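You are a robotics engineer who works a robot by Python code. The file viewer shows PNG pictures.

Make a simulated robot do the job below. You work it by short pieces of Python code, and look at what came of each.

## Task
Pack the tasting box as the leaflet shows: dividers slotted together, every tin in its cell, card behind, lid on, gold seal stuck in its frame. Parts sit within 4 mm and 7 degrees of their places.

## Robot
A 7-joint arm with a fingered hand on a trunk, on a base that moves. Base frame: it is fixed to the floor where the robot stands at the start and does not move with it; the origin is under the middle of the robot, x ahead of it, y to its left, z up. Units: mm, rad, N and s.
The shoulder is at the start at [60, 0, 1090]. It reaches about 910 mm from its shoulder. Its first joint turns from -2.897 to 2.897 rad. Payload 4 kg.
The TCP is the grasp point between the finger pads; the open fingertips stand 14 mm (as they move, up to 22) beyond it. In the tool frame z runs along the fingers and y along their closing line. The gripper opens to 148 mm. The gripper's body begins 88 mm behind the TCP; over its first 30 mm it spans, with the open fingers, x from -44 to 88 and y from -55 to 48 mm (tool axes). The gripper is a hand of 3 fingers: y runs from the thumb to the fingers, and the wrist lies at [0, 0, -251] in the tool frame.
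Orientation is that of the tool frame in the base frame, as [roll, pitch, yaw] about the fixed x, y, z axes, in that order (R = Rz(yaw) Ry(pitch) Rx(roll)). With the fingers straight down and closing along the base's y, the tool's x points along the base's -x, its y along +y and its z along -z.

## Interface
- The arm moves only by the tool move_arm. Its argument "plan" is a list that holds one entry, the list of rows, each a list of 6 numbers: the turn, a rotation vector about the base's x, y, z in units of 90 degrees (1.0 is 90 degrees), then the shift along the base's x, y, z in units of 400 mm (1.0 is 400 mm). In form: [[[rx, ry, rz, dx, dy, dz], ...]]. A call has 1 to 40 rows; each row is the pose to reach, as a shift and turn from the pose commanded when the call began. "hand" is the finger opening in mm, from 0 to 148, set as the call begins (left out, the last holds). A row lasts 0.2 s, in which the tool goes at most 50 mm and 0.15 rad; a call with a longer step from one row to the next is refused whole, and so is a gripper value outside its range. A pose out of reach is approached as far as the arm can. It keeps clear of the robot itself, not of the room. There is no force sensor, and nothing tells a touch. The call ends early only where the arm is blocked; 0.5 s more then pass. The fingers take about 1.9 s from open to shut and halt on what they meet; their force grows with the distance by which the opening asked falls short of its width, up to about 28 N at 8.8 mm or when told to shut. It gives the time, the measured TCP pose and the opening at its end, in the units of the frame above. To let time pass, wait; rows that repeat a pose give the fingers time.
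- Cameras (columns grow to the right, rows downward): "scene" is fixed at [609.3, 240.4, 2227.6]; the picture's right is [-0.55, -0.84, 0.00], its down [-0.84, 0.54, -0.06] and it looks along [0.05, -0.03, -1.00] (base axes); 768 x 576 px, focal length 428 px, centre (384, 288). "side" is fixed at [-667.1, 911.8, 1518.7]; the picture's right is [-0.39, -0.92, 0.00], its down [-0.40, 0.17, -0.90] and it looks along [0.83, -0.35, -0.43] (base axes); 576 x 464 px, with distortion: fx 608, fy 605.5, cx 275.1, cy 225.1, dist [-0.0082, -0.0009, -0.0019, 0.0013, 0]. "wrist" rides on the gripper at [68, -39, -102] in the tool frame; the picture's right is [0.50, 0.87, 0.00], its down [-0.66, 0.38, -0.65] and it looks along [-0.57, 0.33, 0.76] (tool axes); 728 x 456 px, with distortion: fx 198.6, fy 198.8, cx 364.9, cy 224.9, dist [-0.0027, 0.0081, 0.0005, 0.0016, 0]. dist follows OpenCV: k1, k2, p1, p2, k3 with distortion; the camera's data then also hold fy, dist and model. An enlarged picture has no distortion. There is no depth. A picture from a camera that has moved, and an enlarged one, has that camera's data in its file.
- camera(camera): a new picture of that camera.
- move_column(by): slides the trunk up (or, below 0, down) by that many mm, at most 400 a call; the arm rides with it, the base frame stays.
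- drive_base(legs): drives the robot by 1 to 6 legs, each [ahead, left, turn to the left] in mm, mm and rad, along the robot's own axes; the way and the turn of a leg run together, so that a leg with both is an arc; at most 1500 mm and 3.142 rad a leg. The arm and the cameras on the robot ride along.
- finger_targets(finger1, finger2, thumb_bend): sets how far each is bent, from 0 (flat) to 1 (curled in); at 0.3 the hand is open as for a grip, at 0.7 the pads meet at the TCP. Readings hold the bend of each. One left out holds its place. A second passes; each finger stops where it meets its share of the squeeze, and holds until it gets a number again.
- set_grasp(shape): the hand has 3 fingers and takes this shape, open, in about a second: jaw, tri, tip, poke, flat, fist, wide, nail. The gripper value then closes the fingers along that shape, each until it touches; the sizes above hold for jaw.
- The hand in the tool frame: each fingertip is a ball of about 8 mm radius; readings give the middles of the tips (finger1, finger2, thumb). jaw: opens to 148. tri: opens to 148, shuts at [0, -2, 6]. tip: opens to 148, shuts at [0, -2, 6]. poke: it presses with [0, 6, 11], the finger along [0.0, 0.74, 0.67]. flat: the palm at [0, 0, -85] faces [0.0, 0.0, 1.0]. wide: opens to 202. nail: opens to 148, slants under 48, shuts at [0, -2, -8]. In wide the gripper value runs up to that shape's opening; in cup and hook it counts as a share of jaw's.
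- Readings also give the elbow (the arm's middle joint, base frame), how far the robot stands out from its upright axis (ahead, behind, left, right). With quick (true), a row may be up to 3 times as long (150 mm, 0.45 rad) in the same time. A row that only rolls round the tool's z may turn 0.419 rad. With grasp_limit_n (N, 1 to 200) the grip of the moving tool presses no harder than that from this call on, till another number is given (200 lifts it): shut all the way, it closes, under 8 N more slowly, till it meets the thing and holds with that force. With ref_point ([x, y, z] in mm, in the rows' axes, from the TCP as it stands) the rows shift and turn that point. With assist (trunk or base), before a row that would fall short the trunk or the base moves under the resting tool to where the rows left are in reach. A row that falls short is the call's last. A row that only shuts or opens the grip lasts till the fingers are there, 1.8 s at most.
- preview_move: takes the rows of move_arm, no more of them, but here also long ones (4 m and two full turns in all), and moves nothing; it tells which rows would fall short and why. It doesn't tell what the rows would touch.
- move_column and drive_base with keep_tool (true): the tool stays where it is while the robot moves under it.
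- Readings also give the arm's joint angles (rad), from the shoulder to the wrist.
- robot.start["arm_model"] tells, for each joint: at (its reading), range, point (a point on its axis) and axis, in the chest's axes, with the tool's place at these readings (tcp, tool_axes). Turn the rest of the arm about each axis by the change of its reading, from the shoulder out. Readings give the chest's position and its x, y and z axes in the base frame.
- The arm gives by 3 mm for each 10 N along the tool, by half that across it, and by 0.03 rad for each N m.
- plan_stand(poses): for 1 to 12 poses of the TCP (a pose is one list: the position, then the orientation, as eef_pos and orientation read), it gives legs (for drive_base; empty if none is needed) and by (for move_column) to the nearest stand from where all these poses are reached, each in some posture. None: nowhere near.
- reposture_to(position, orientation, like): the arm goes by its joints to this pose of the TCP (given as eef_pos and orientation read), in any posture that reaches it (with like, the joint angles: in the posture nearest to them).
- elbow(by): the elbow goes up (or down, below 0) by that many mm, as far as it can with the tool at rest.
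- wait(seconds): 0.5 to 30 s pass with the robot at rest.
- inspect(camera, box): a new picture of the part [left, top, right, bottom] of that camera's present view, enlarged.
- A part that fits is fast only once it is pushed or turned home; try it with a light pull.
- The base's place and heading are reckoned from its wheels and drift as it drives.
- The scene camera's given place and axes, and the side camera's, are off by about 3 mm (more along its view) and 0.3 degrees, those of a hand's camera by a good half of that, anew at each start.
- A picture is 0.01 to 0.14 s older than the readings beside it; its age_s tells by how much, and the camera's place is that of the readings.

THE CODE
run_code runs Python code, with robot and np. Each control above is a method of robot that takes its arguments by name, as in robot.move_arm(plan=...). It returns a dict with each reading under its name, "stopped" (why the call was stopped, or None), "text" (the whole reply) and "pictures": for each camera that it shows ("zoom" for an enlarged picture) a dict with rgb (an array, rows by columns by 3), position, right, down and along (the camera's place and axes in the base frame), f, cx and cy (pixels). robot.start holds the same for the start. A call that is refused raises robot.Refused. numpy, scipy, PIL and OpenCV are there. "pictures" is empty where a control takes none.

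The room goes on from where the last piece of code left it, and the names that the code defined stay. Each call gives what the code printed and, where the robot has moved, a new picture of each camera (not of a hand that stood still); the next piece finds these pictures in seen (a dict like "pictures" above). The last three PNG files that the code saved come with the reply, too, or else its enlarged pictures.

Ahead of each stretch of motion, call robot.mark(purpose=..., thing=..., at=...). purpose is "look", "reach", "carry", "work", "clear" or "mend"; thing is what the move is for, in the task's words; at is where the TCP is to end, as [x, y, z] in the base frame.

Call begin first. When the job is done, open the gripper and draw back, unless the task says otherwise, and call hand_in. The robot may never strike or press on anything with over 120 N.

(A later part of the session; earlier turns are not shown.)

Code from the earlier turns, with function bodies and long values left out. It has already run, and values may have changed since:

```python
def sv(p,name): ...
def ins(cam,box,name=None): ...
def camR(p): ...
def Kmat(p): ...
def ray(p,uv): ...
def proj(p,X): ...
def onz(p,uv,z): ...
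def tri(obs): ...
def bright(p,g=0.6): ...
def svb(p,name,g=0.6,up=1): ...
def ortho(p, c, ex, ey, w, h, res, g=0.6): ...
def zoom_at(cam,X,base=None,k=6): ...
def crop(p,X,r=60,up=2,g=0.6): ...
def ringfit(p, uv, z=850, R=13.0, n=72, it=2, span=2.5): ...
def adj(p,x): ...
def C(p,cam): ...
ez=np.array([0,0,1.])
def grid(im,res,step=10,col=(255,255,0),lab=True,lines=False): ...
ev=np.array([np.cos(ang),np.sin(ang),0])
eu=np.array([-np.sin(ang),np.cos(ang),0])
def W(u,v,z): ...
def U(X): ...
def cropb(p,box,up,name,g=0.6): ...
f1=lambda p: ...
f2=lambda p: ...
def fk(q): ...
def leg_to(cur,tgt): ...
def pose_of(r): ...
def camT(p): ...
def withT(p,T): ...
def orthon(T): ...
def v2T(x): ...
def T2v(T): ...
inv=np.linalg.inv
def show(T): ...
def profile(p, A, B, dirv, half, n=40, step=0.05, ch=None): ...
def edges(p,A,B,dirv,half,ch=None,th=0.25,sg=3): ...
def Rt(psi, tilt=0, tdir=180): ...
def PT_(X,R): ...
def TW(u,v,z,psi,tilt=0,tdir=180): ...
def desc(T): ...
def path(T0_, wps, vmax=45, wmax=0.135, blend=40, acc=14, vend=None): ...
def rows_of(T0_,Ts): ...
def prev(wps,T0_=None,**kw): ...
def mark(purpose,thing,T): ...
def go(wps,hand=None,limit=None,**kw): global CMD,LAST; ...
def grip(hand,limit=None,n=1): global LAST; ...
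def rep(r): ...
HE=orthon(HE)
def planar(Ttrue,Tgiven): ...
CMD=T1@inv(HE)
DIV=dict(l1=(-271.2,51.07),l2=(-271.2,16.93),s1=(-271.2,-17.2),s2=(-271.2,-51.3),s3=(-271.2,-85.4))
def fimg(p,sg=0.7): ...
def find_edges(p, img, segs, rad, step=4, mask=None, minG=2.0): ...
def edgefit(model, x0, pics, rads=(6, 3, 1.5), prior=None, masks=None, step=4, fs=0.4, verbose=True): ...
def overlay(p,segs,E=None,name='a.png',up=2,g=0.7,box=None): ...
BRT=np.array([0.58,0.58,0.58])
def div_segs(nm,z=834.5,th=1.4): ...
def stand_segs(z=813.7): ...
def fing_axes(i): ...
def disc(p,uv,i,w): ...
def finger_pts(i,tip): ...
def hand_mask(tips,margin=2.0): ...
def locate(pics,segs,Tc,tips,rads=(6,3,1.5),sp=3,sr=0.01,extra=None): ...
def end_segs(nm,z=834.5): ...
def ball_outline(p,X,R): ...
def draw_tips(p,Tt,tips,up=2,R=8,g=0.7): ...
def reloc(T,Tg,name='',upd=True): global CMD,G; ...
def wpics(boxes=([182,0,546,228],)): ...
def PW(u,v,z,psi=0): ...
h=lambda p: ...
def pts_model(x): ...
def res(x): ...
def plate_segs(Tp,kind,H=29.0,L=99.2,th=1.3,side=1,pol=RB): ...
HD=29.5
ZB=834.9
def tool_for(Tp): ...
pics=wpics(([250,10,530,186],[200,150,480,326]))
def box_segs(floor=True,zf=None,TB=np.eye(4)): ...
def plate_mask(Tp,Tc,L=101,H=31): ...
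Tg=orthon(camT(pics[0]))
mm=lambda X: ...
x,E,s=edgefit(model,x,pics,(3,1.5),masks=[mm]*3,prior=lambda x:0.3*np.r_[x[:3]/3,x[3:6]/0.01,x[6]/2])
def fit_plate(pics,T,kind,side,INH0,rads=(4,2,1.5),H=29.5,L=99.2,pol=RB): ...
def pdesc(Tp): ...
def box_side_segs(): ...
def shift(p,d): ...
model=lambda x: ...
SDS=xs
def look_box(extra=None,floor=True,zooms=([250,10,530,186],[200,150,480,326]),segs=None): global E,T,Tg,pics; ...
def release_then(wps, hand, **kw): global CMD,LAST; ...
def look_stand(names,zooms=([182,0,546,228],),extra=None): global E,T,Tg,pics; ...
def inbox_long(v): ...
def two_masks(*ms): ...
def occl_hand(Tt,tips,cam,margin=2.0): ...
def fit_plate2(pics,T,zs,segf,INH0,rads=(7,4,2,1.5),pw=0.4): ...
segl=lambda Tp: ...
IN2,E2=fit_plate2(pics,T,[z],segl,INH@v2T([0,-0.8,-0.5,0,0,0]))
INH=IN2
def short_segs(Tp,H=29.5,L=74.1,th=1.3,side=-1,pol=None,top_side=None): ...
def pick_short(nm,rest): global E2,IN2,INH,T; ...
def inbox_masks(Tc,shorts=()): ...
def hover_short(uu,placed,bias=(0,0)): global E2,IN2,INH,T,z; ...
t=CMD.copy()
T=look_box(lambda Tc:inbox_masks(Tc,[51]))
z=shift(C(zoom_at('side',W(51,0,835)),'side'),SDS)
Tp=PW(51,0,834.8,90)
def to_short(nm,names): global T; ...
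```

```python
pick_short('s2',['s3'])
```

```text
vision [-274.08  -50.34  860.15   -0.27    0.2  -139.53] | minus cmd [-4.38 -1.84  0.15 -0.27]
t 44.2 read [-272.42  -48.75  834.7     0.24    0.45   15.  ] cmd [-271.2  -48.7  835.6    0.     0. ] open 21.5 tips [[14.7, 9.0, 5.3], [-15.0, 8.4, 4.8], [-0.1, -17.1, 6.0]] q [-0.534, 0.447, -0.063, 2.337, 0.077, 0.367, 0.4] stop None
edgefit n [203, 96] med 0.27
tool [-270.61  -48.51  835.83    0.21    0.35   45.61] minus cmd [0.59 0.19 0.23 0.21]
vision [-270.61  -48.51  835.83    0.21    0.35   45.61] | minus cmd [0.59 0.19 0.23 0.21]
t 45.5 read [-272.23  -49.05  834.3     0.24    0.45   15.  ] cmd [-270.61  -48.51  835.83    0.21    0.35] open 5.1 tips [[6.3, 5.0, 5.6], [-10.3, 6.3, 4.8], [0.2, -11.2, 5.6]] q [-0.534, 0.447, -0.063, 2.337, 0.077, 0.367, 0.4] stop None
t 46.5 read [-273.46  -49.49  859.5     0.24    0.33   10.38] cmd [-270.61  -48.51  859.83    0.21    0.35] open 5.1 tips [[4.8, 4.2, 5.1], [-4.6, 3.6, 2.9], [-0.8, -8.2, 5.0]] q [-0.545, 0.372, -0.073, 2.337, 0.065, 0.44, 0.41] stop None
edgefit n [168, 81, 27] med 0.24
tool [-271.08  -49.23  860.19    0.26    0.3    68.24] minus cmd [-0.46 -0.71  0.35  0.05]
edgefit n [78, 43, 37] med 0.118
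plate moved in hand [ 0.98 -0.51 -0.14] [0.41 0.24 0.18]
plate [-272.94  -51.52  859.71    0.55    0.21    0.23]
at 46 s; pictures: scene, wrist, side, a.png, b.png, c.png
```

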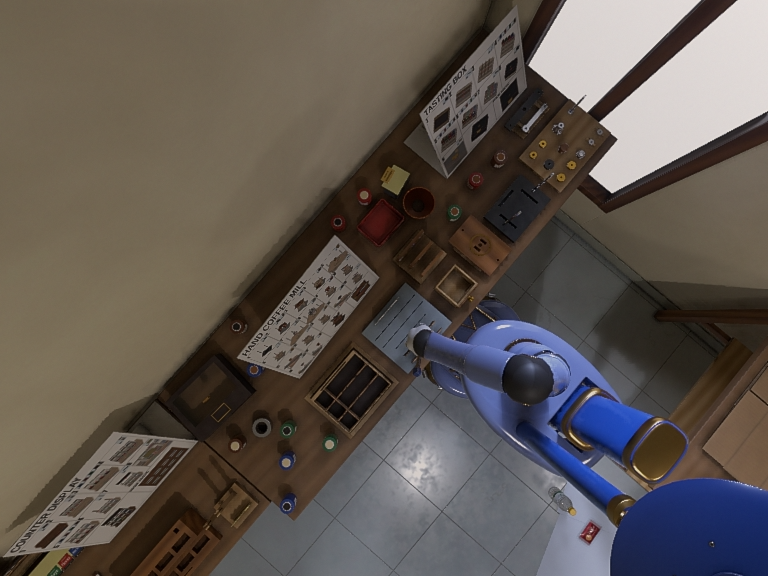

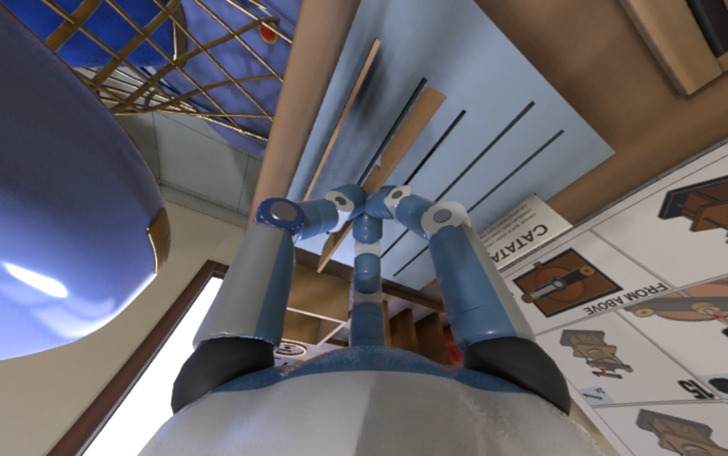

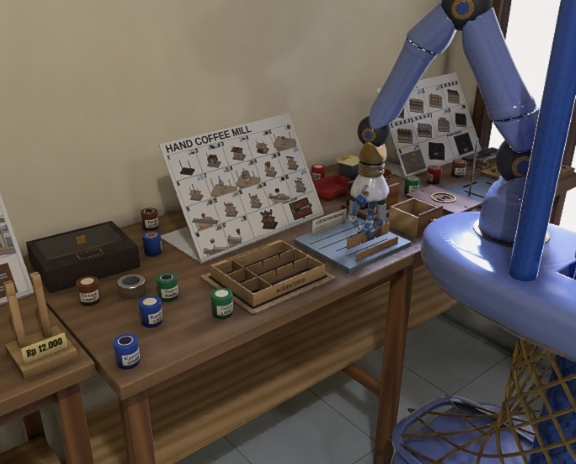

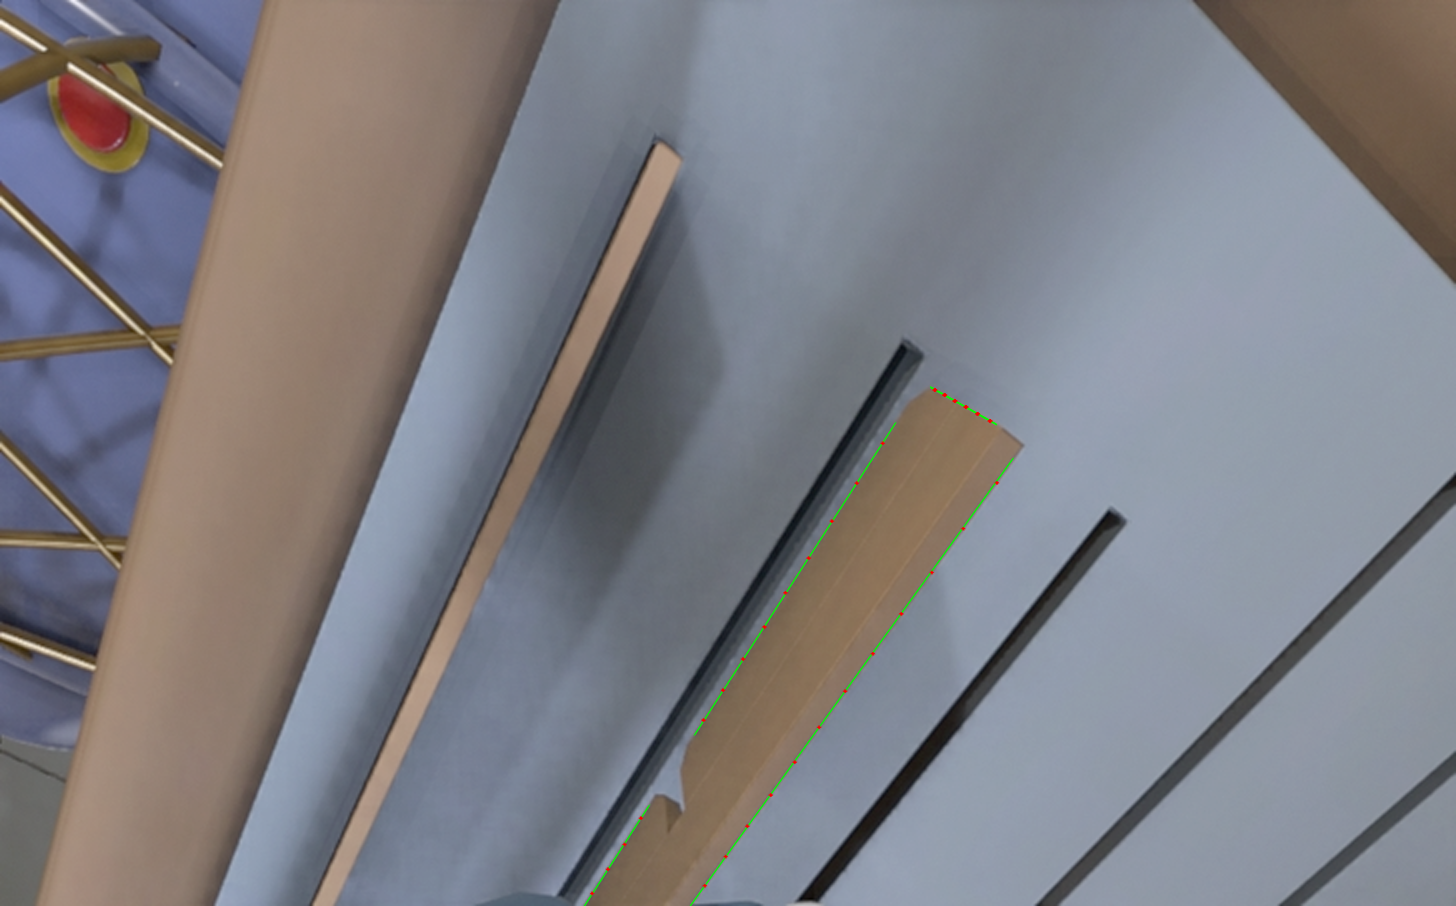

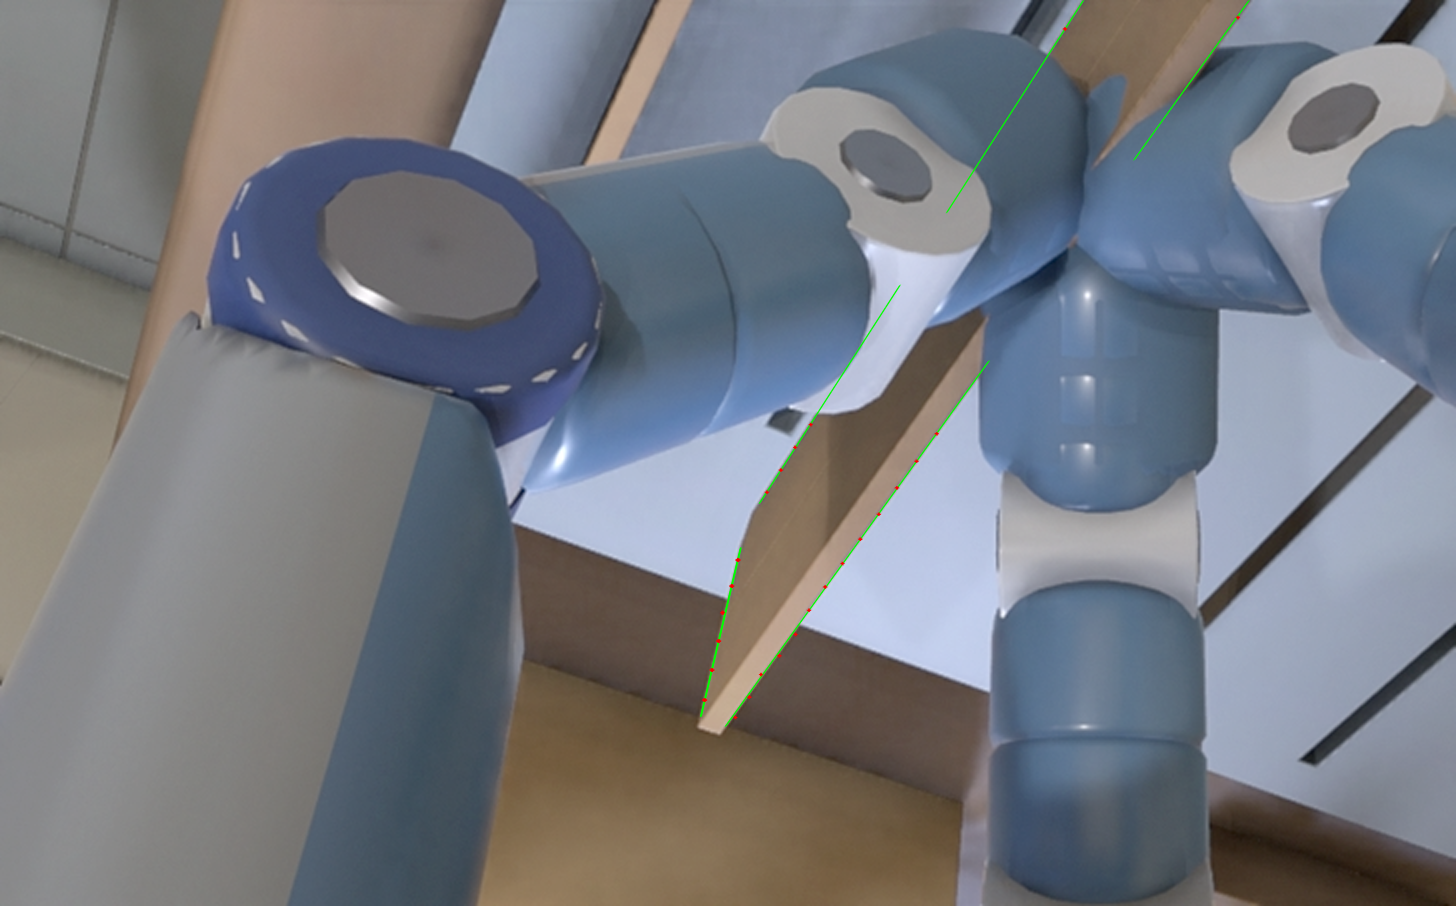

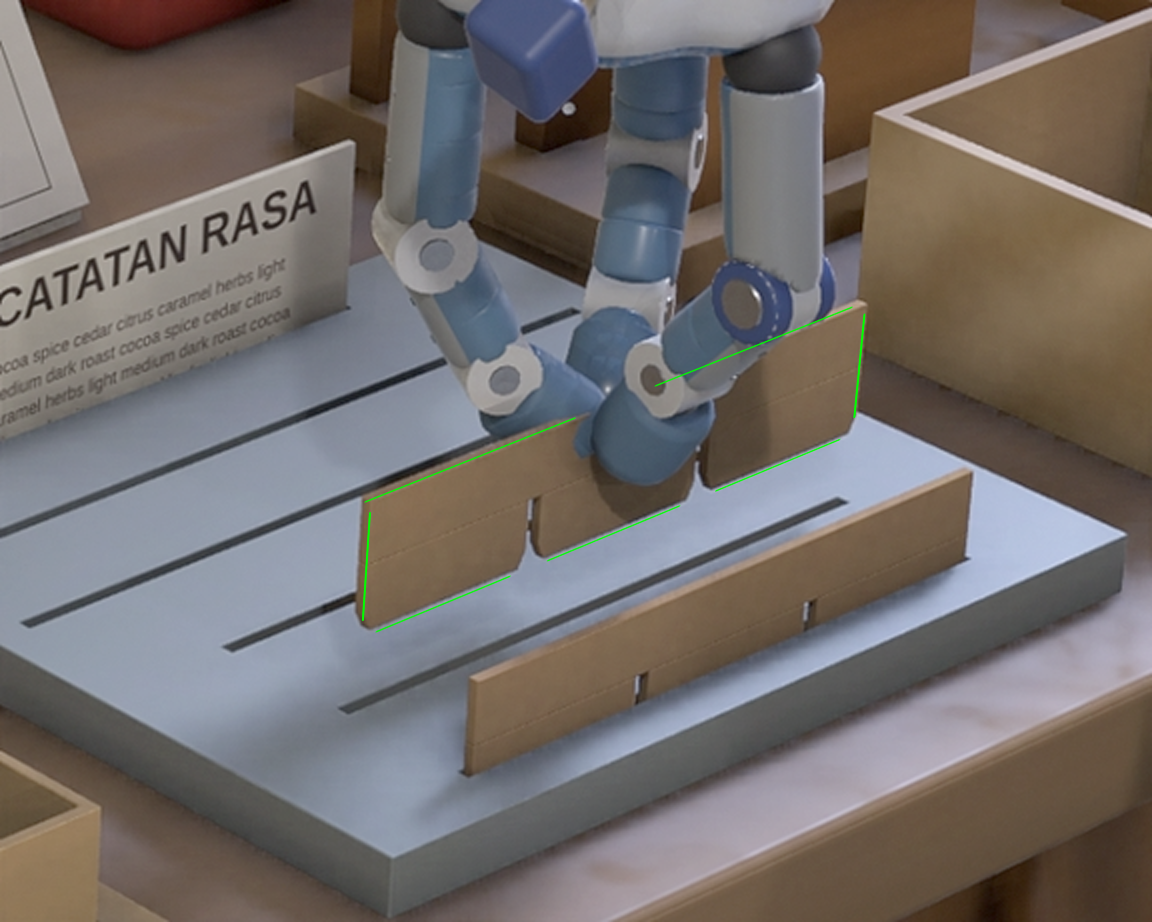

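```python
def hover_short(uu,placed,bias=(0,0)):
    global INH,T,IN2,E2,z,Tp
    reloc(T,Tg,'slift'); INH=IN2
    tgt=tool_for(PW(uu+bias[0],bias[1],ZB+HD+6,90))
    w1_=CMD.copy(); w1_[2,3]=tgt[2,3]+14; w2_=tgt.copy(); w2_[2,3]+=12
    mark('carry','short divider',tool_for(PW(uu,0,842,90)))
    go([(w1_,25),(w2_,45),(tgt,20)],blend=[12,12])
    T=look_box(lambda Tc:two_masks(plate_mask(Tc@inv(HE)@INH,Tc,L=76),inbox_masks(Tc,placed)))
    z=shift(C(zoom_at('side',CMD[:3,3]-[0,0,20]),'side'),SDS)
    Tp=T@inv(HE)@INH; print('plate',pdesc(Tp),'bottom',U((Tp@[0,0,-29.5,1])[:3]))
    sg=short_segs(Tp); overlay(withT(pics[1],T),sg,None,'a.png',box=(250,130,600,452),up=3); overlay(withT(pics[2],T),sg,None,'b.png'); overlay(z,short_segs(Tp,side=1),None,'c.png',box=(150,70,480,350),up=4)
hover_short(0.2,[51],bias=(-2.2,-0.4))
```

```text
vision [-271.08  -49.23  860.19    0.26    0.3    68.24] | minus cmd [-0.46 -0.71  0.35  0.05]
t 50.0 read [ -0.06  -0.41 871.53  90.14   0.78 121.27] cmd [  0.31  -2.26 870.85  90.03   0.82] open 4.6 tips [[4.8, 4.2, 5.1], [-4.6, 3.6, 2.9], [-0.8, -8.2, 5.0]] q [-0.705, 0.817, 0.307, 1.464, -0.297, 0.911, -0.471] stop None
edgefit n [255, 105, 113] med 0.15
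tool [  3.43  -0.3  871.16  90.08   0.72 115.78] minus cmd [3.12 1.96 0.31 0.05]
plate [  1.13   1.57 870.7    0.02   0.18  90.04] bottom [  1.13   1.47 841.2 ]
at 50 s; pictures: scene, wrist, side, a.png, b.png, c.png
```

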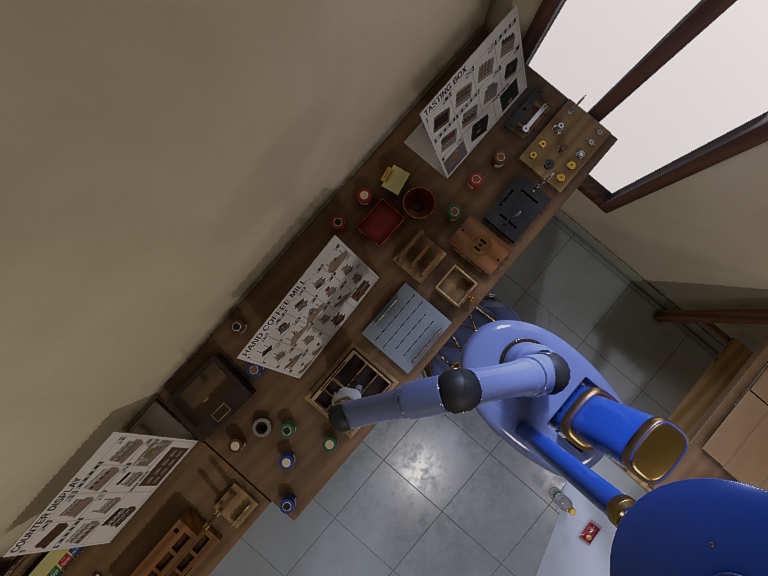

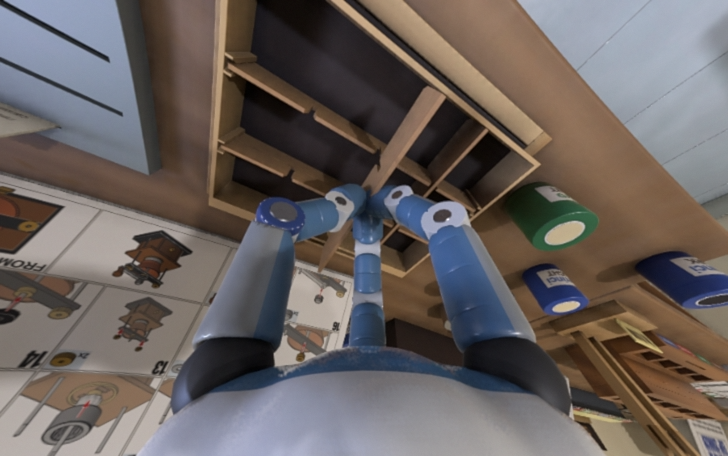

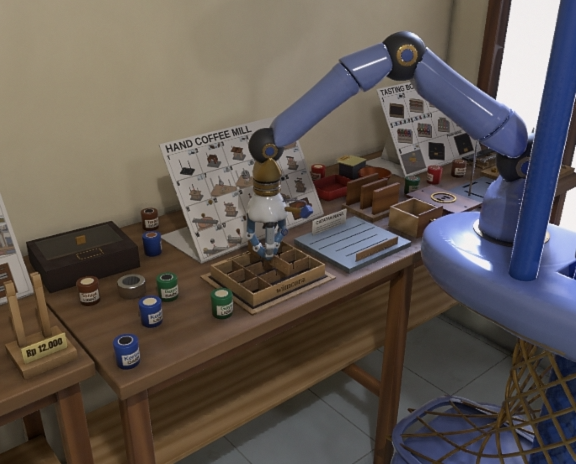

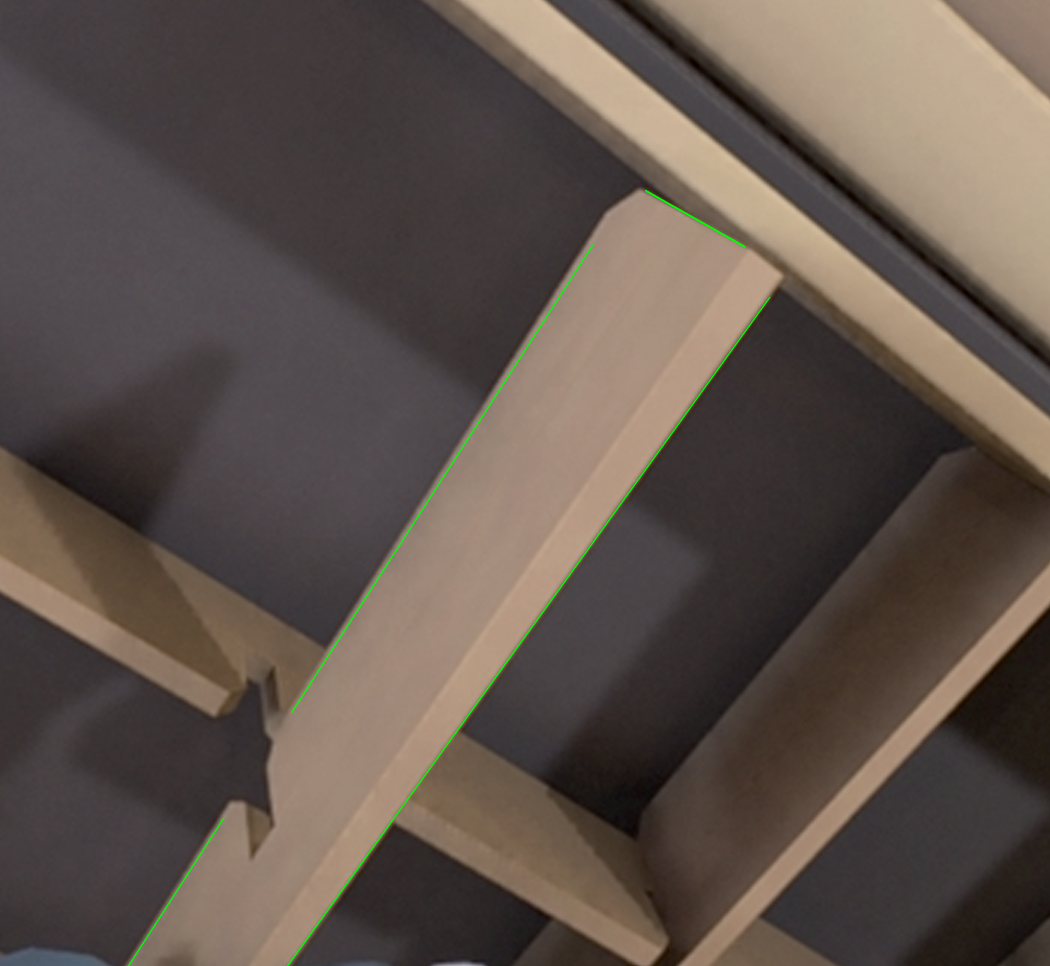

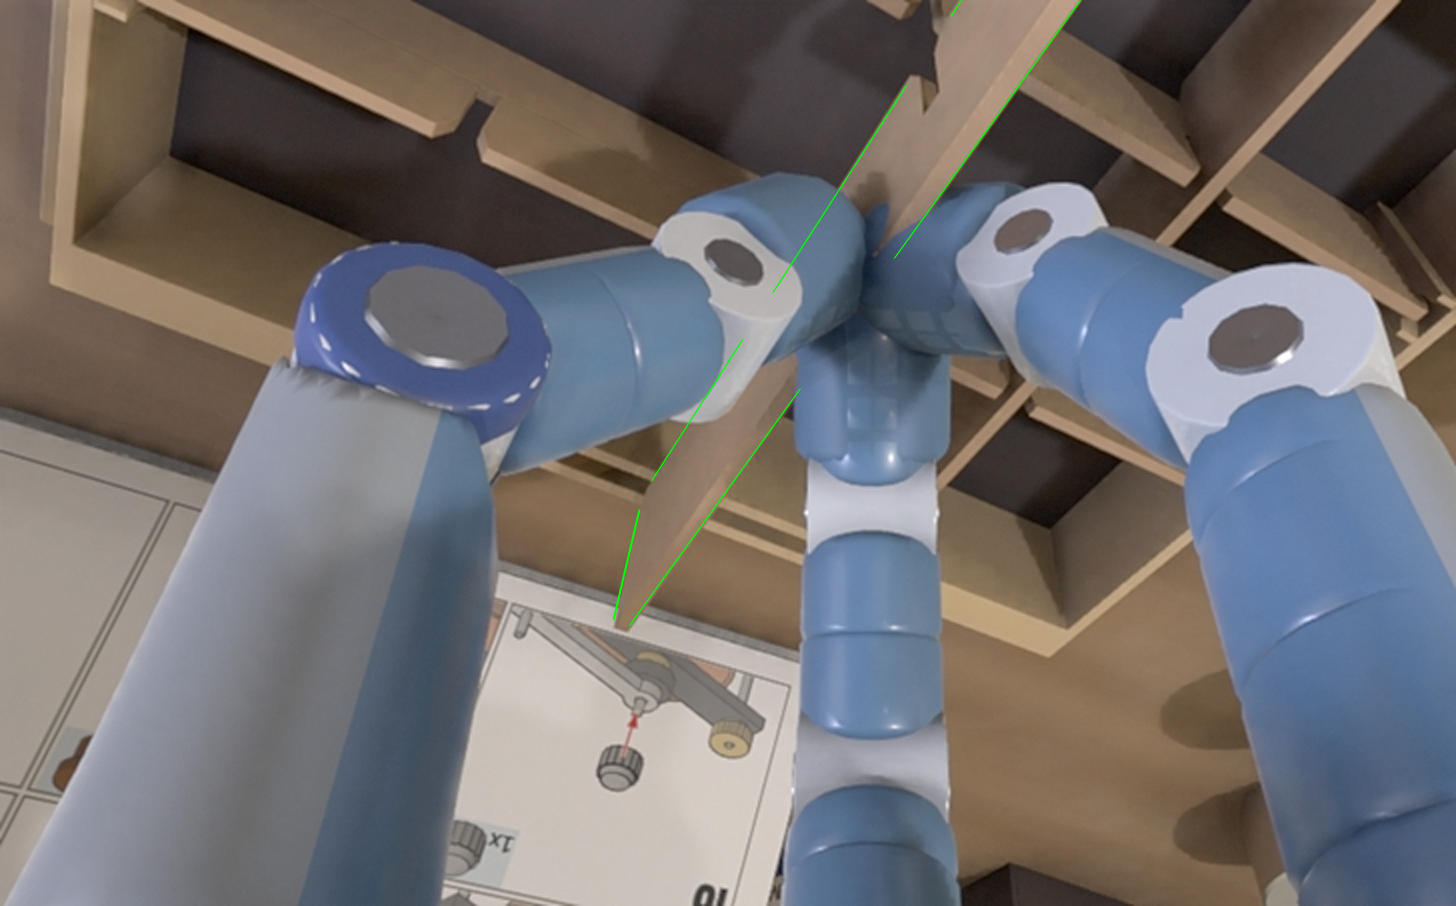

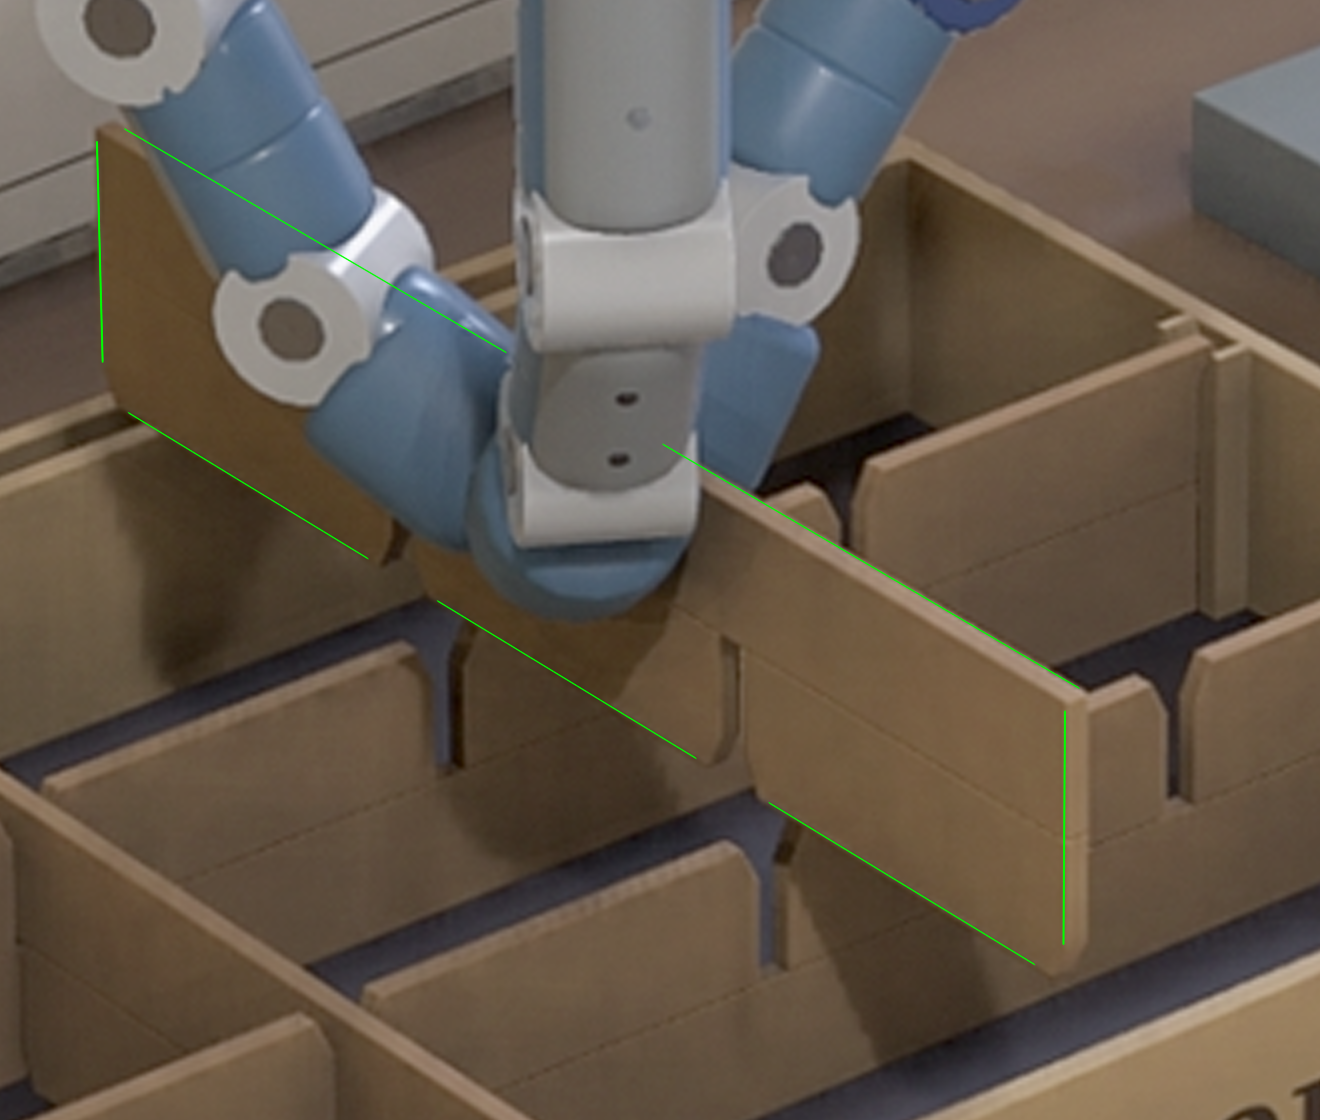

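```python
def lower_short(uu,placed,du,dv,zt=842.5):
    global T,Tp,z
    reloc(T,Tg,'shov'); p=pdesc(CMD@INH)
    t0=CMD.copy(); t0[:3,3]+=du*eu+dv*ev-3*ez
    t=t0.copy(); t[2,3]+=zt-(p[2]-3)
    go([(t0,5),(t,8)],blend=1.5)
    T=look_box(lambda Tc:two_masks(plate_mask(Tc@inv(HE)@INH,Tc,L=76),inbox_masks(Tc,placed))); Tp=T@inv(HE)@INH; print('plate',pdesc(Tp))
    z=shift(C(zoom_at('side',CMD[:3,3]-[0,0,10]),'side'),SDS)
    overlay(z,short_segs(Tp,side=1),None,'c.png',box=(150,70,480,350),up=4); overlay(withT(pics[1],T),short_segs(Tp),None,'a.png',box=(250,130,600,452),up=3)
lower_short(0.2,[51],-0.6,-1.3)
```

```text
vision [  3.43  -0.3  871.16  90.08   0.72 115.78] | minus cmd [3.12 1.96 0.31 0.05]
t 51.5 read [  1.7   -0.8  841.42  90.09   0.65 122.11] cmd [  2.83  -1.6  842.95  90.08   0.72] open 4.6 tips [[4.8, 4.2, 5.1], [-4.6, 3.6, 2.9], [-0.8, -8.2, 5.0]] q [-0.714, 0.864, 0.293, 1.475, -0.312, 0.852, -0.457] stop None
edgefit n [281, 79, 106] med 0.144
tool [  2.9   -1.62 841.86  89.98   0.69 122.48] minus cmd [ 0.07 -0.03 -1.09 -0.1 ]
plate [  0.6    0.23 841.41   0.08   0.12  89.95]
at 52 s; pictures: scene, wrist, side, c.png, a.png
```

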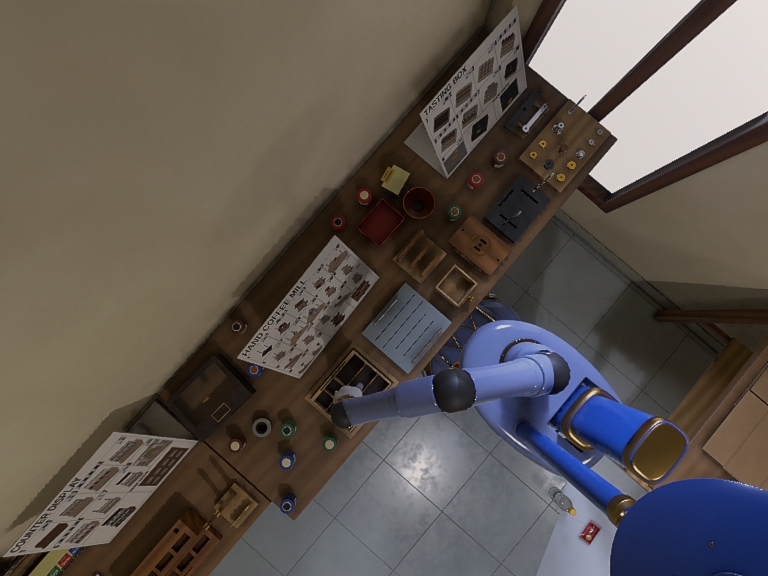

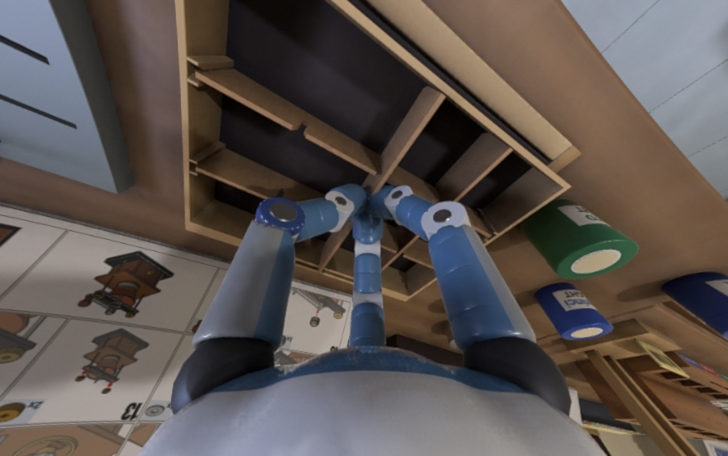

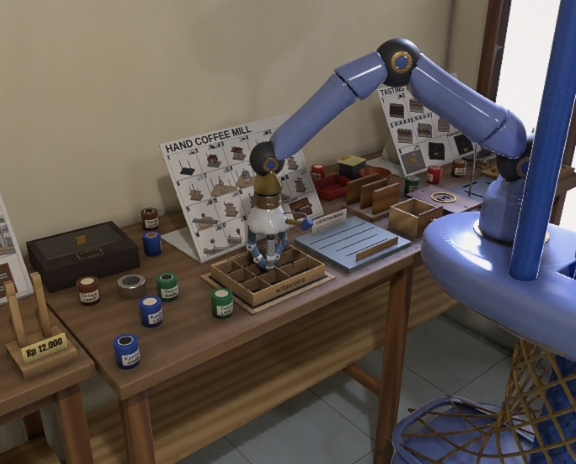

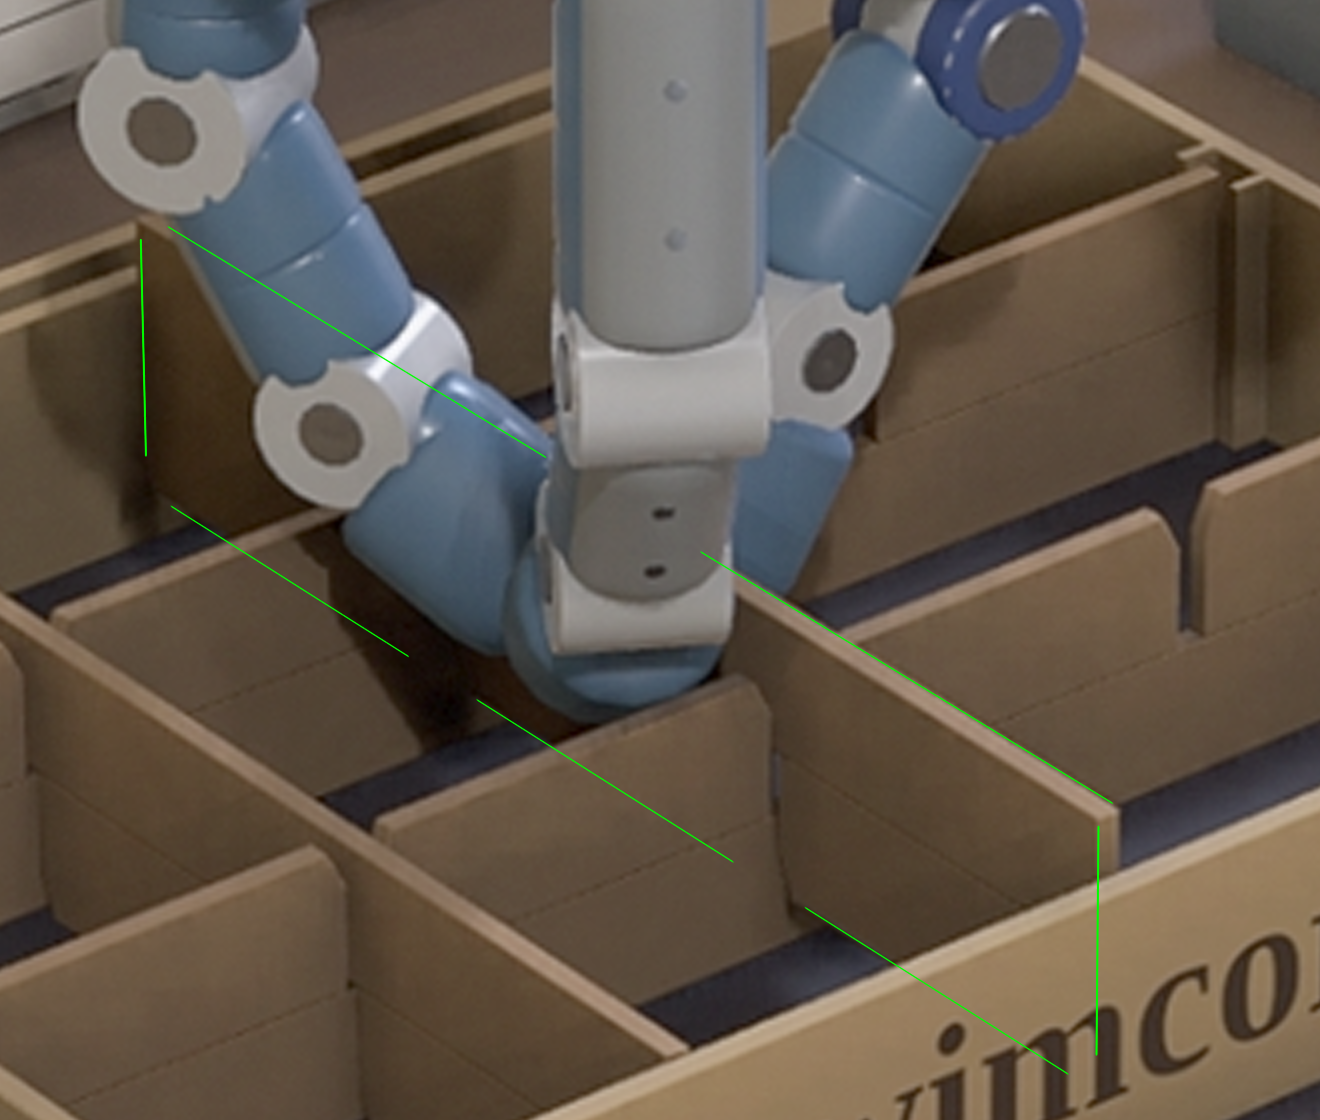

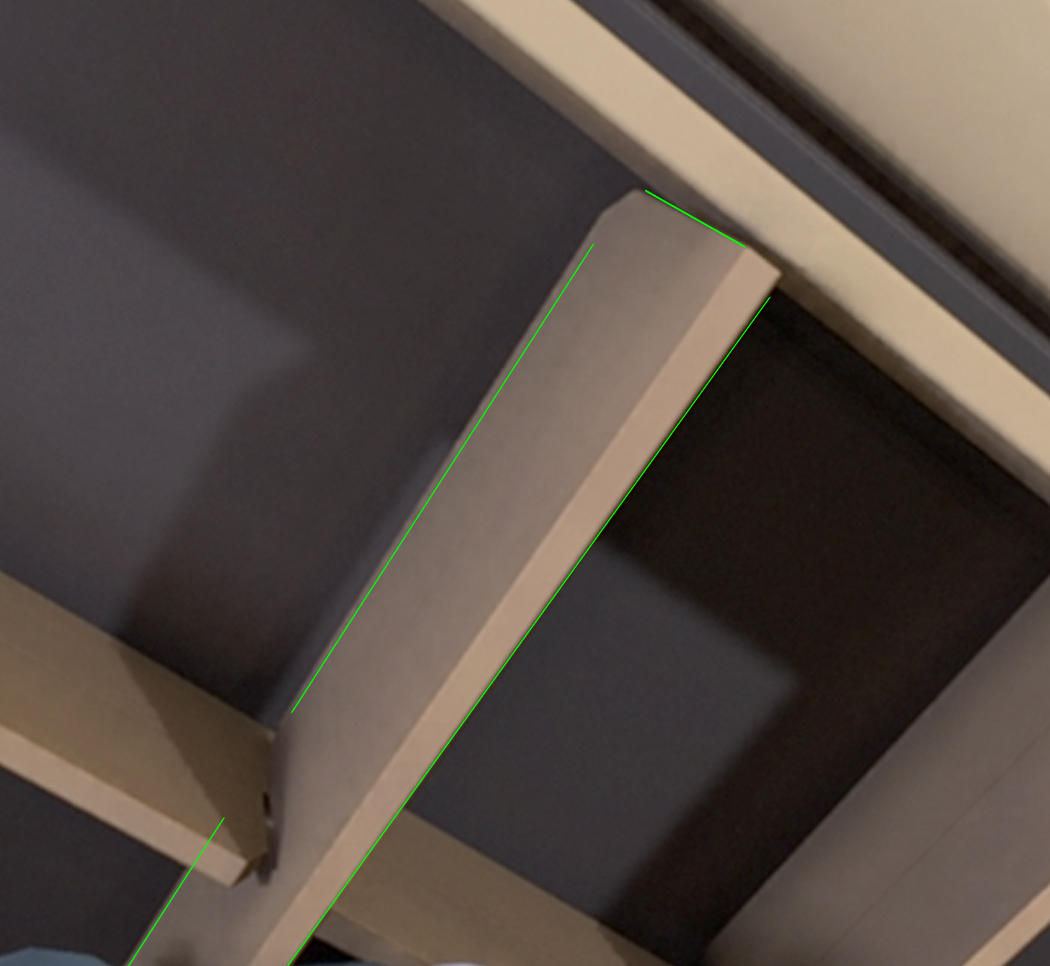

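```python
def drop_short(uu,placed):
    global T,z
    reloc(T,Tg,'slow'); mark('clear','short divider',CMD@v2T([0,0,-14,0,0,0]))
    grip(9)
    t=CMD.copy(); t[2,3]+=14; t[:3,3]+=0.5*eu
    go([(t,4.5)],hand=15)
    T=look_box(lambda Tc:inbox_masks(Tc,placed+[uu]))
    z=shift(C(zoom_at('side',W(uu,0,835)),'side'),SDS); Tp=PW(uu,0,834.8,90)
    overlay(z,short_segs(Tp,side=1),None,'c.png',box=(100,70,480,350),up=3)
drop_short(0.2,[51])
```

```text
vision [  2.9   -1.62 841.86  89.98   0.69 122.48] | minus cmd [ 0.07 -0.03 -1.09 -0.1 ]
t 52.5 read [  1.2   -2.71 841.01  90.09   0.55 128.41] cmd [  2.9   -1.62 841.86  89.98   0.69] open 9.1 tips [[7.0, 4.6, 5.0], [-7.3, 4.9, 3.9], [0.6, -12.6, 5.4]] q [-0.714, 0.864, 0.293, 1.477, -0.311, 0.852, -0.457] stop None
t 53.6 read [  1.97  -2.5  856.91  90.09   0.55 128.41] cmd [  3.4   -1.62 855.86  89.98   0.69] open 14.1 tips [[12.7, 8.0, 5.5], [-12.9, 8.3, 6.5], [-0.2, -15.2, 6.2]] q [-0.71, 0.84, 0.3, 1.473, -0.304, 0.878, -0.461] stop None
edgefit n [293, 95, 130] med 0.164
tool [  3.7   -1.94 856.32  89.95   0.69 127.67] minus cmd [ 0.3  -0.32  0.45 -0.02]
at 54 s; pictures: scene, wrist, side, c.png
```

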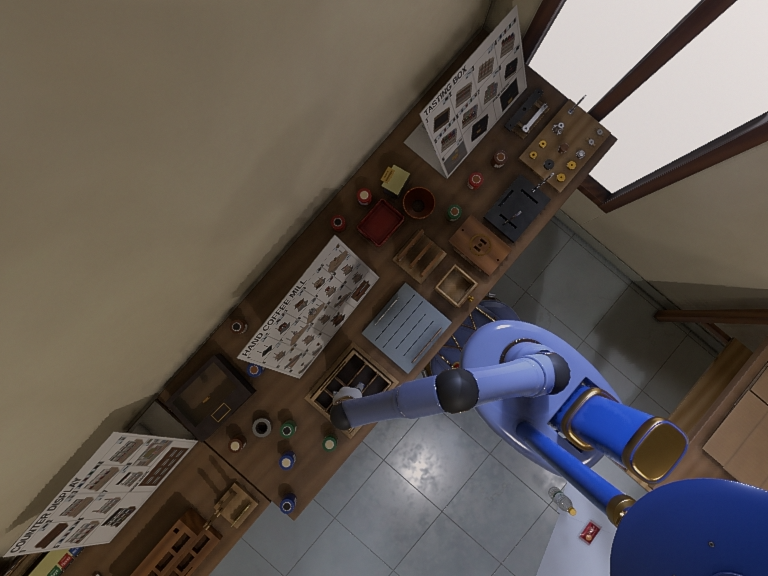

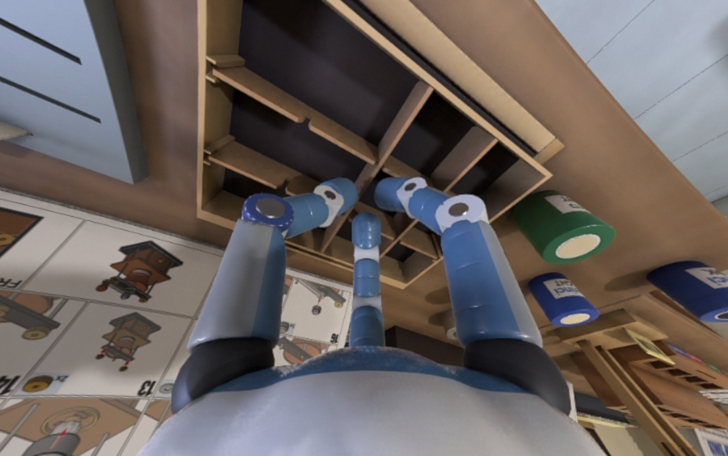

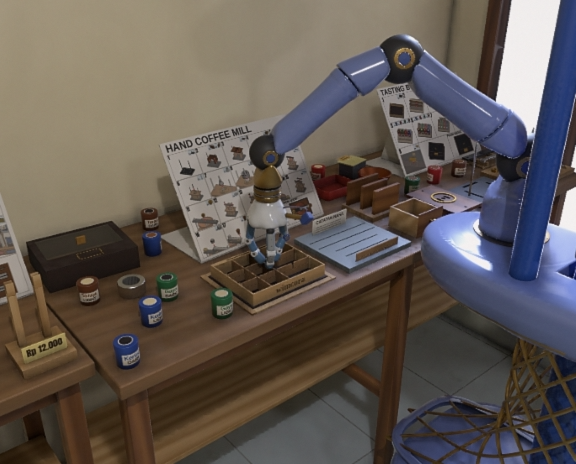

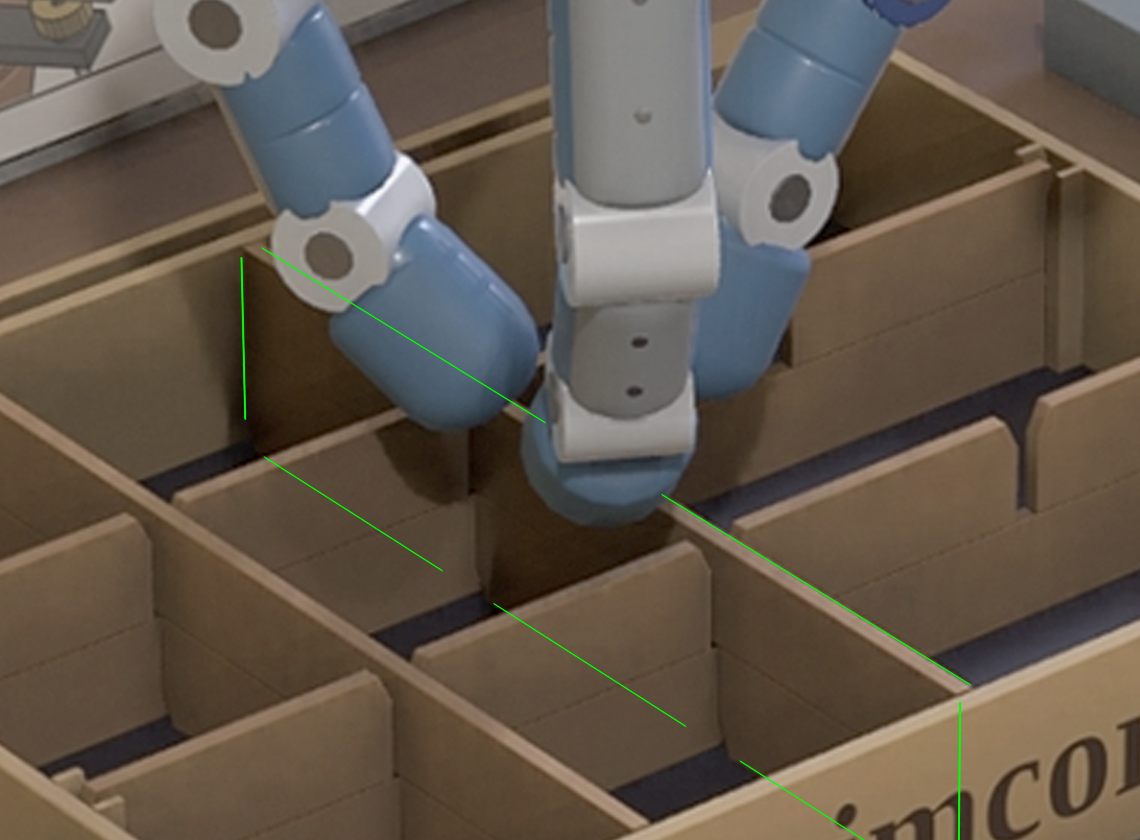

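```python
u,v=DIV['s3']
r=robot.preview_move(plan=[rows_of(CMD,[TW(u,v+2.8,878,0),TW(u,v+2.8,835,0)])]); print(r['text'][:300])
if 'every row is in reach' in r['text']:
    reloc(T,Tg,'sdone'); mark('reach','short divider',TW(u,v+2.8,835.8,0)); c=desc(CMD)
    go([(TW(c[0],c[1],876,c[3]),30),(TW(u+4,v+4.5,878,0),45),(TW(u+4,v+4.5,860,0),20)],blend=[14,14],hand=20)
    def slot_segs():
        S=[]
        for nm,hl in (('l1',98),('l2',98),('s1',73),('s2',73)):
            u_,v_=DIV[nm]; S+=[(W(u_-hl,v_+1.9,813.7),W(u_+hl,v_+1.9,813.7),(ev,BRT)),(W(u_-hl,v_-1.9,813.7),W(u_+hl,v_-1.9,813.7),(-ev,BRT))]
        return S
    T=look_stand(['s3'])
    overlay(withT(pics[0],T),div_segs('s3')+stand_segs()+slot_segs(),E[0],'d.png',box=(200,0,680,320),up=3)
```

```text
every row is in reach
fingertips at the last pose, as now bent (base frame): [[454.0, 188.0, 831.0], [461.0, 163.0, 831.0], [435.0, 169.0, 831.0]]
vision [  3.7   -1.94 856.32  89.95   0.69 127.67] | minus cmd [ 0.3  -0.32  0.45 -0.02]
t 57.2 read [-268.14  -81.05  859.58    0.07    0.36  -75.07] cmd [-267.2  -80.9  860.     0.     0. ] open 19.6 tips [[14.7, 8.7, 6.0], [-15.7, 8.7, 6.0], [0.3, -17.9, 6.7]] q [-0.572, 0.323, -0.051, 2.438, 0.056, 0.38, 0.469] stop None
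edgefit n [147, 74] med 0.222
tool [-272.95  -80.8   857.85    0.11    0.58 -107.11] minus cmd [-5.75  0.1  -2.15  0.11]
at 57 s; pictures: scene, wrist, side, d.png
```

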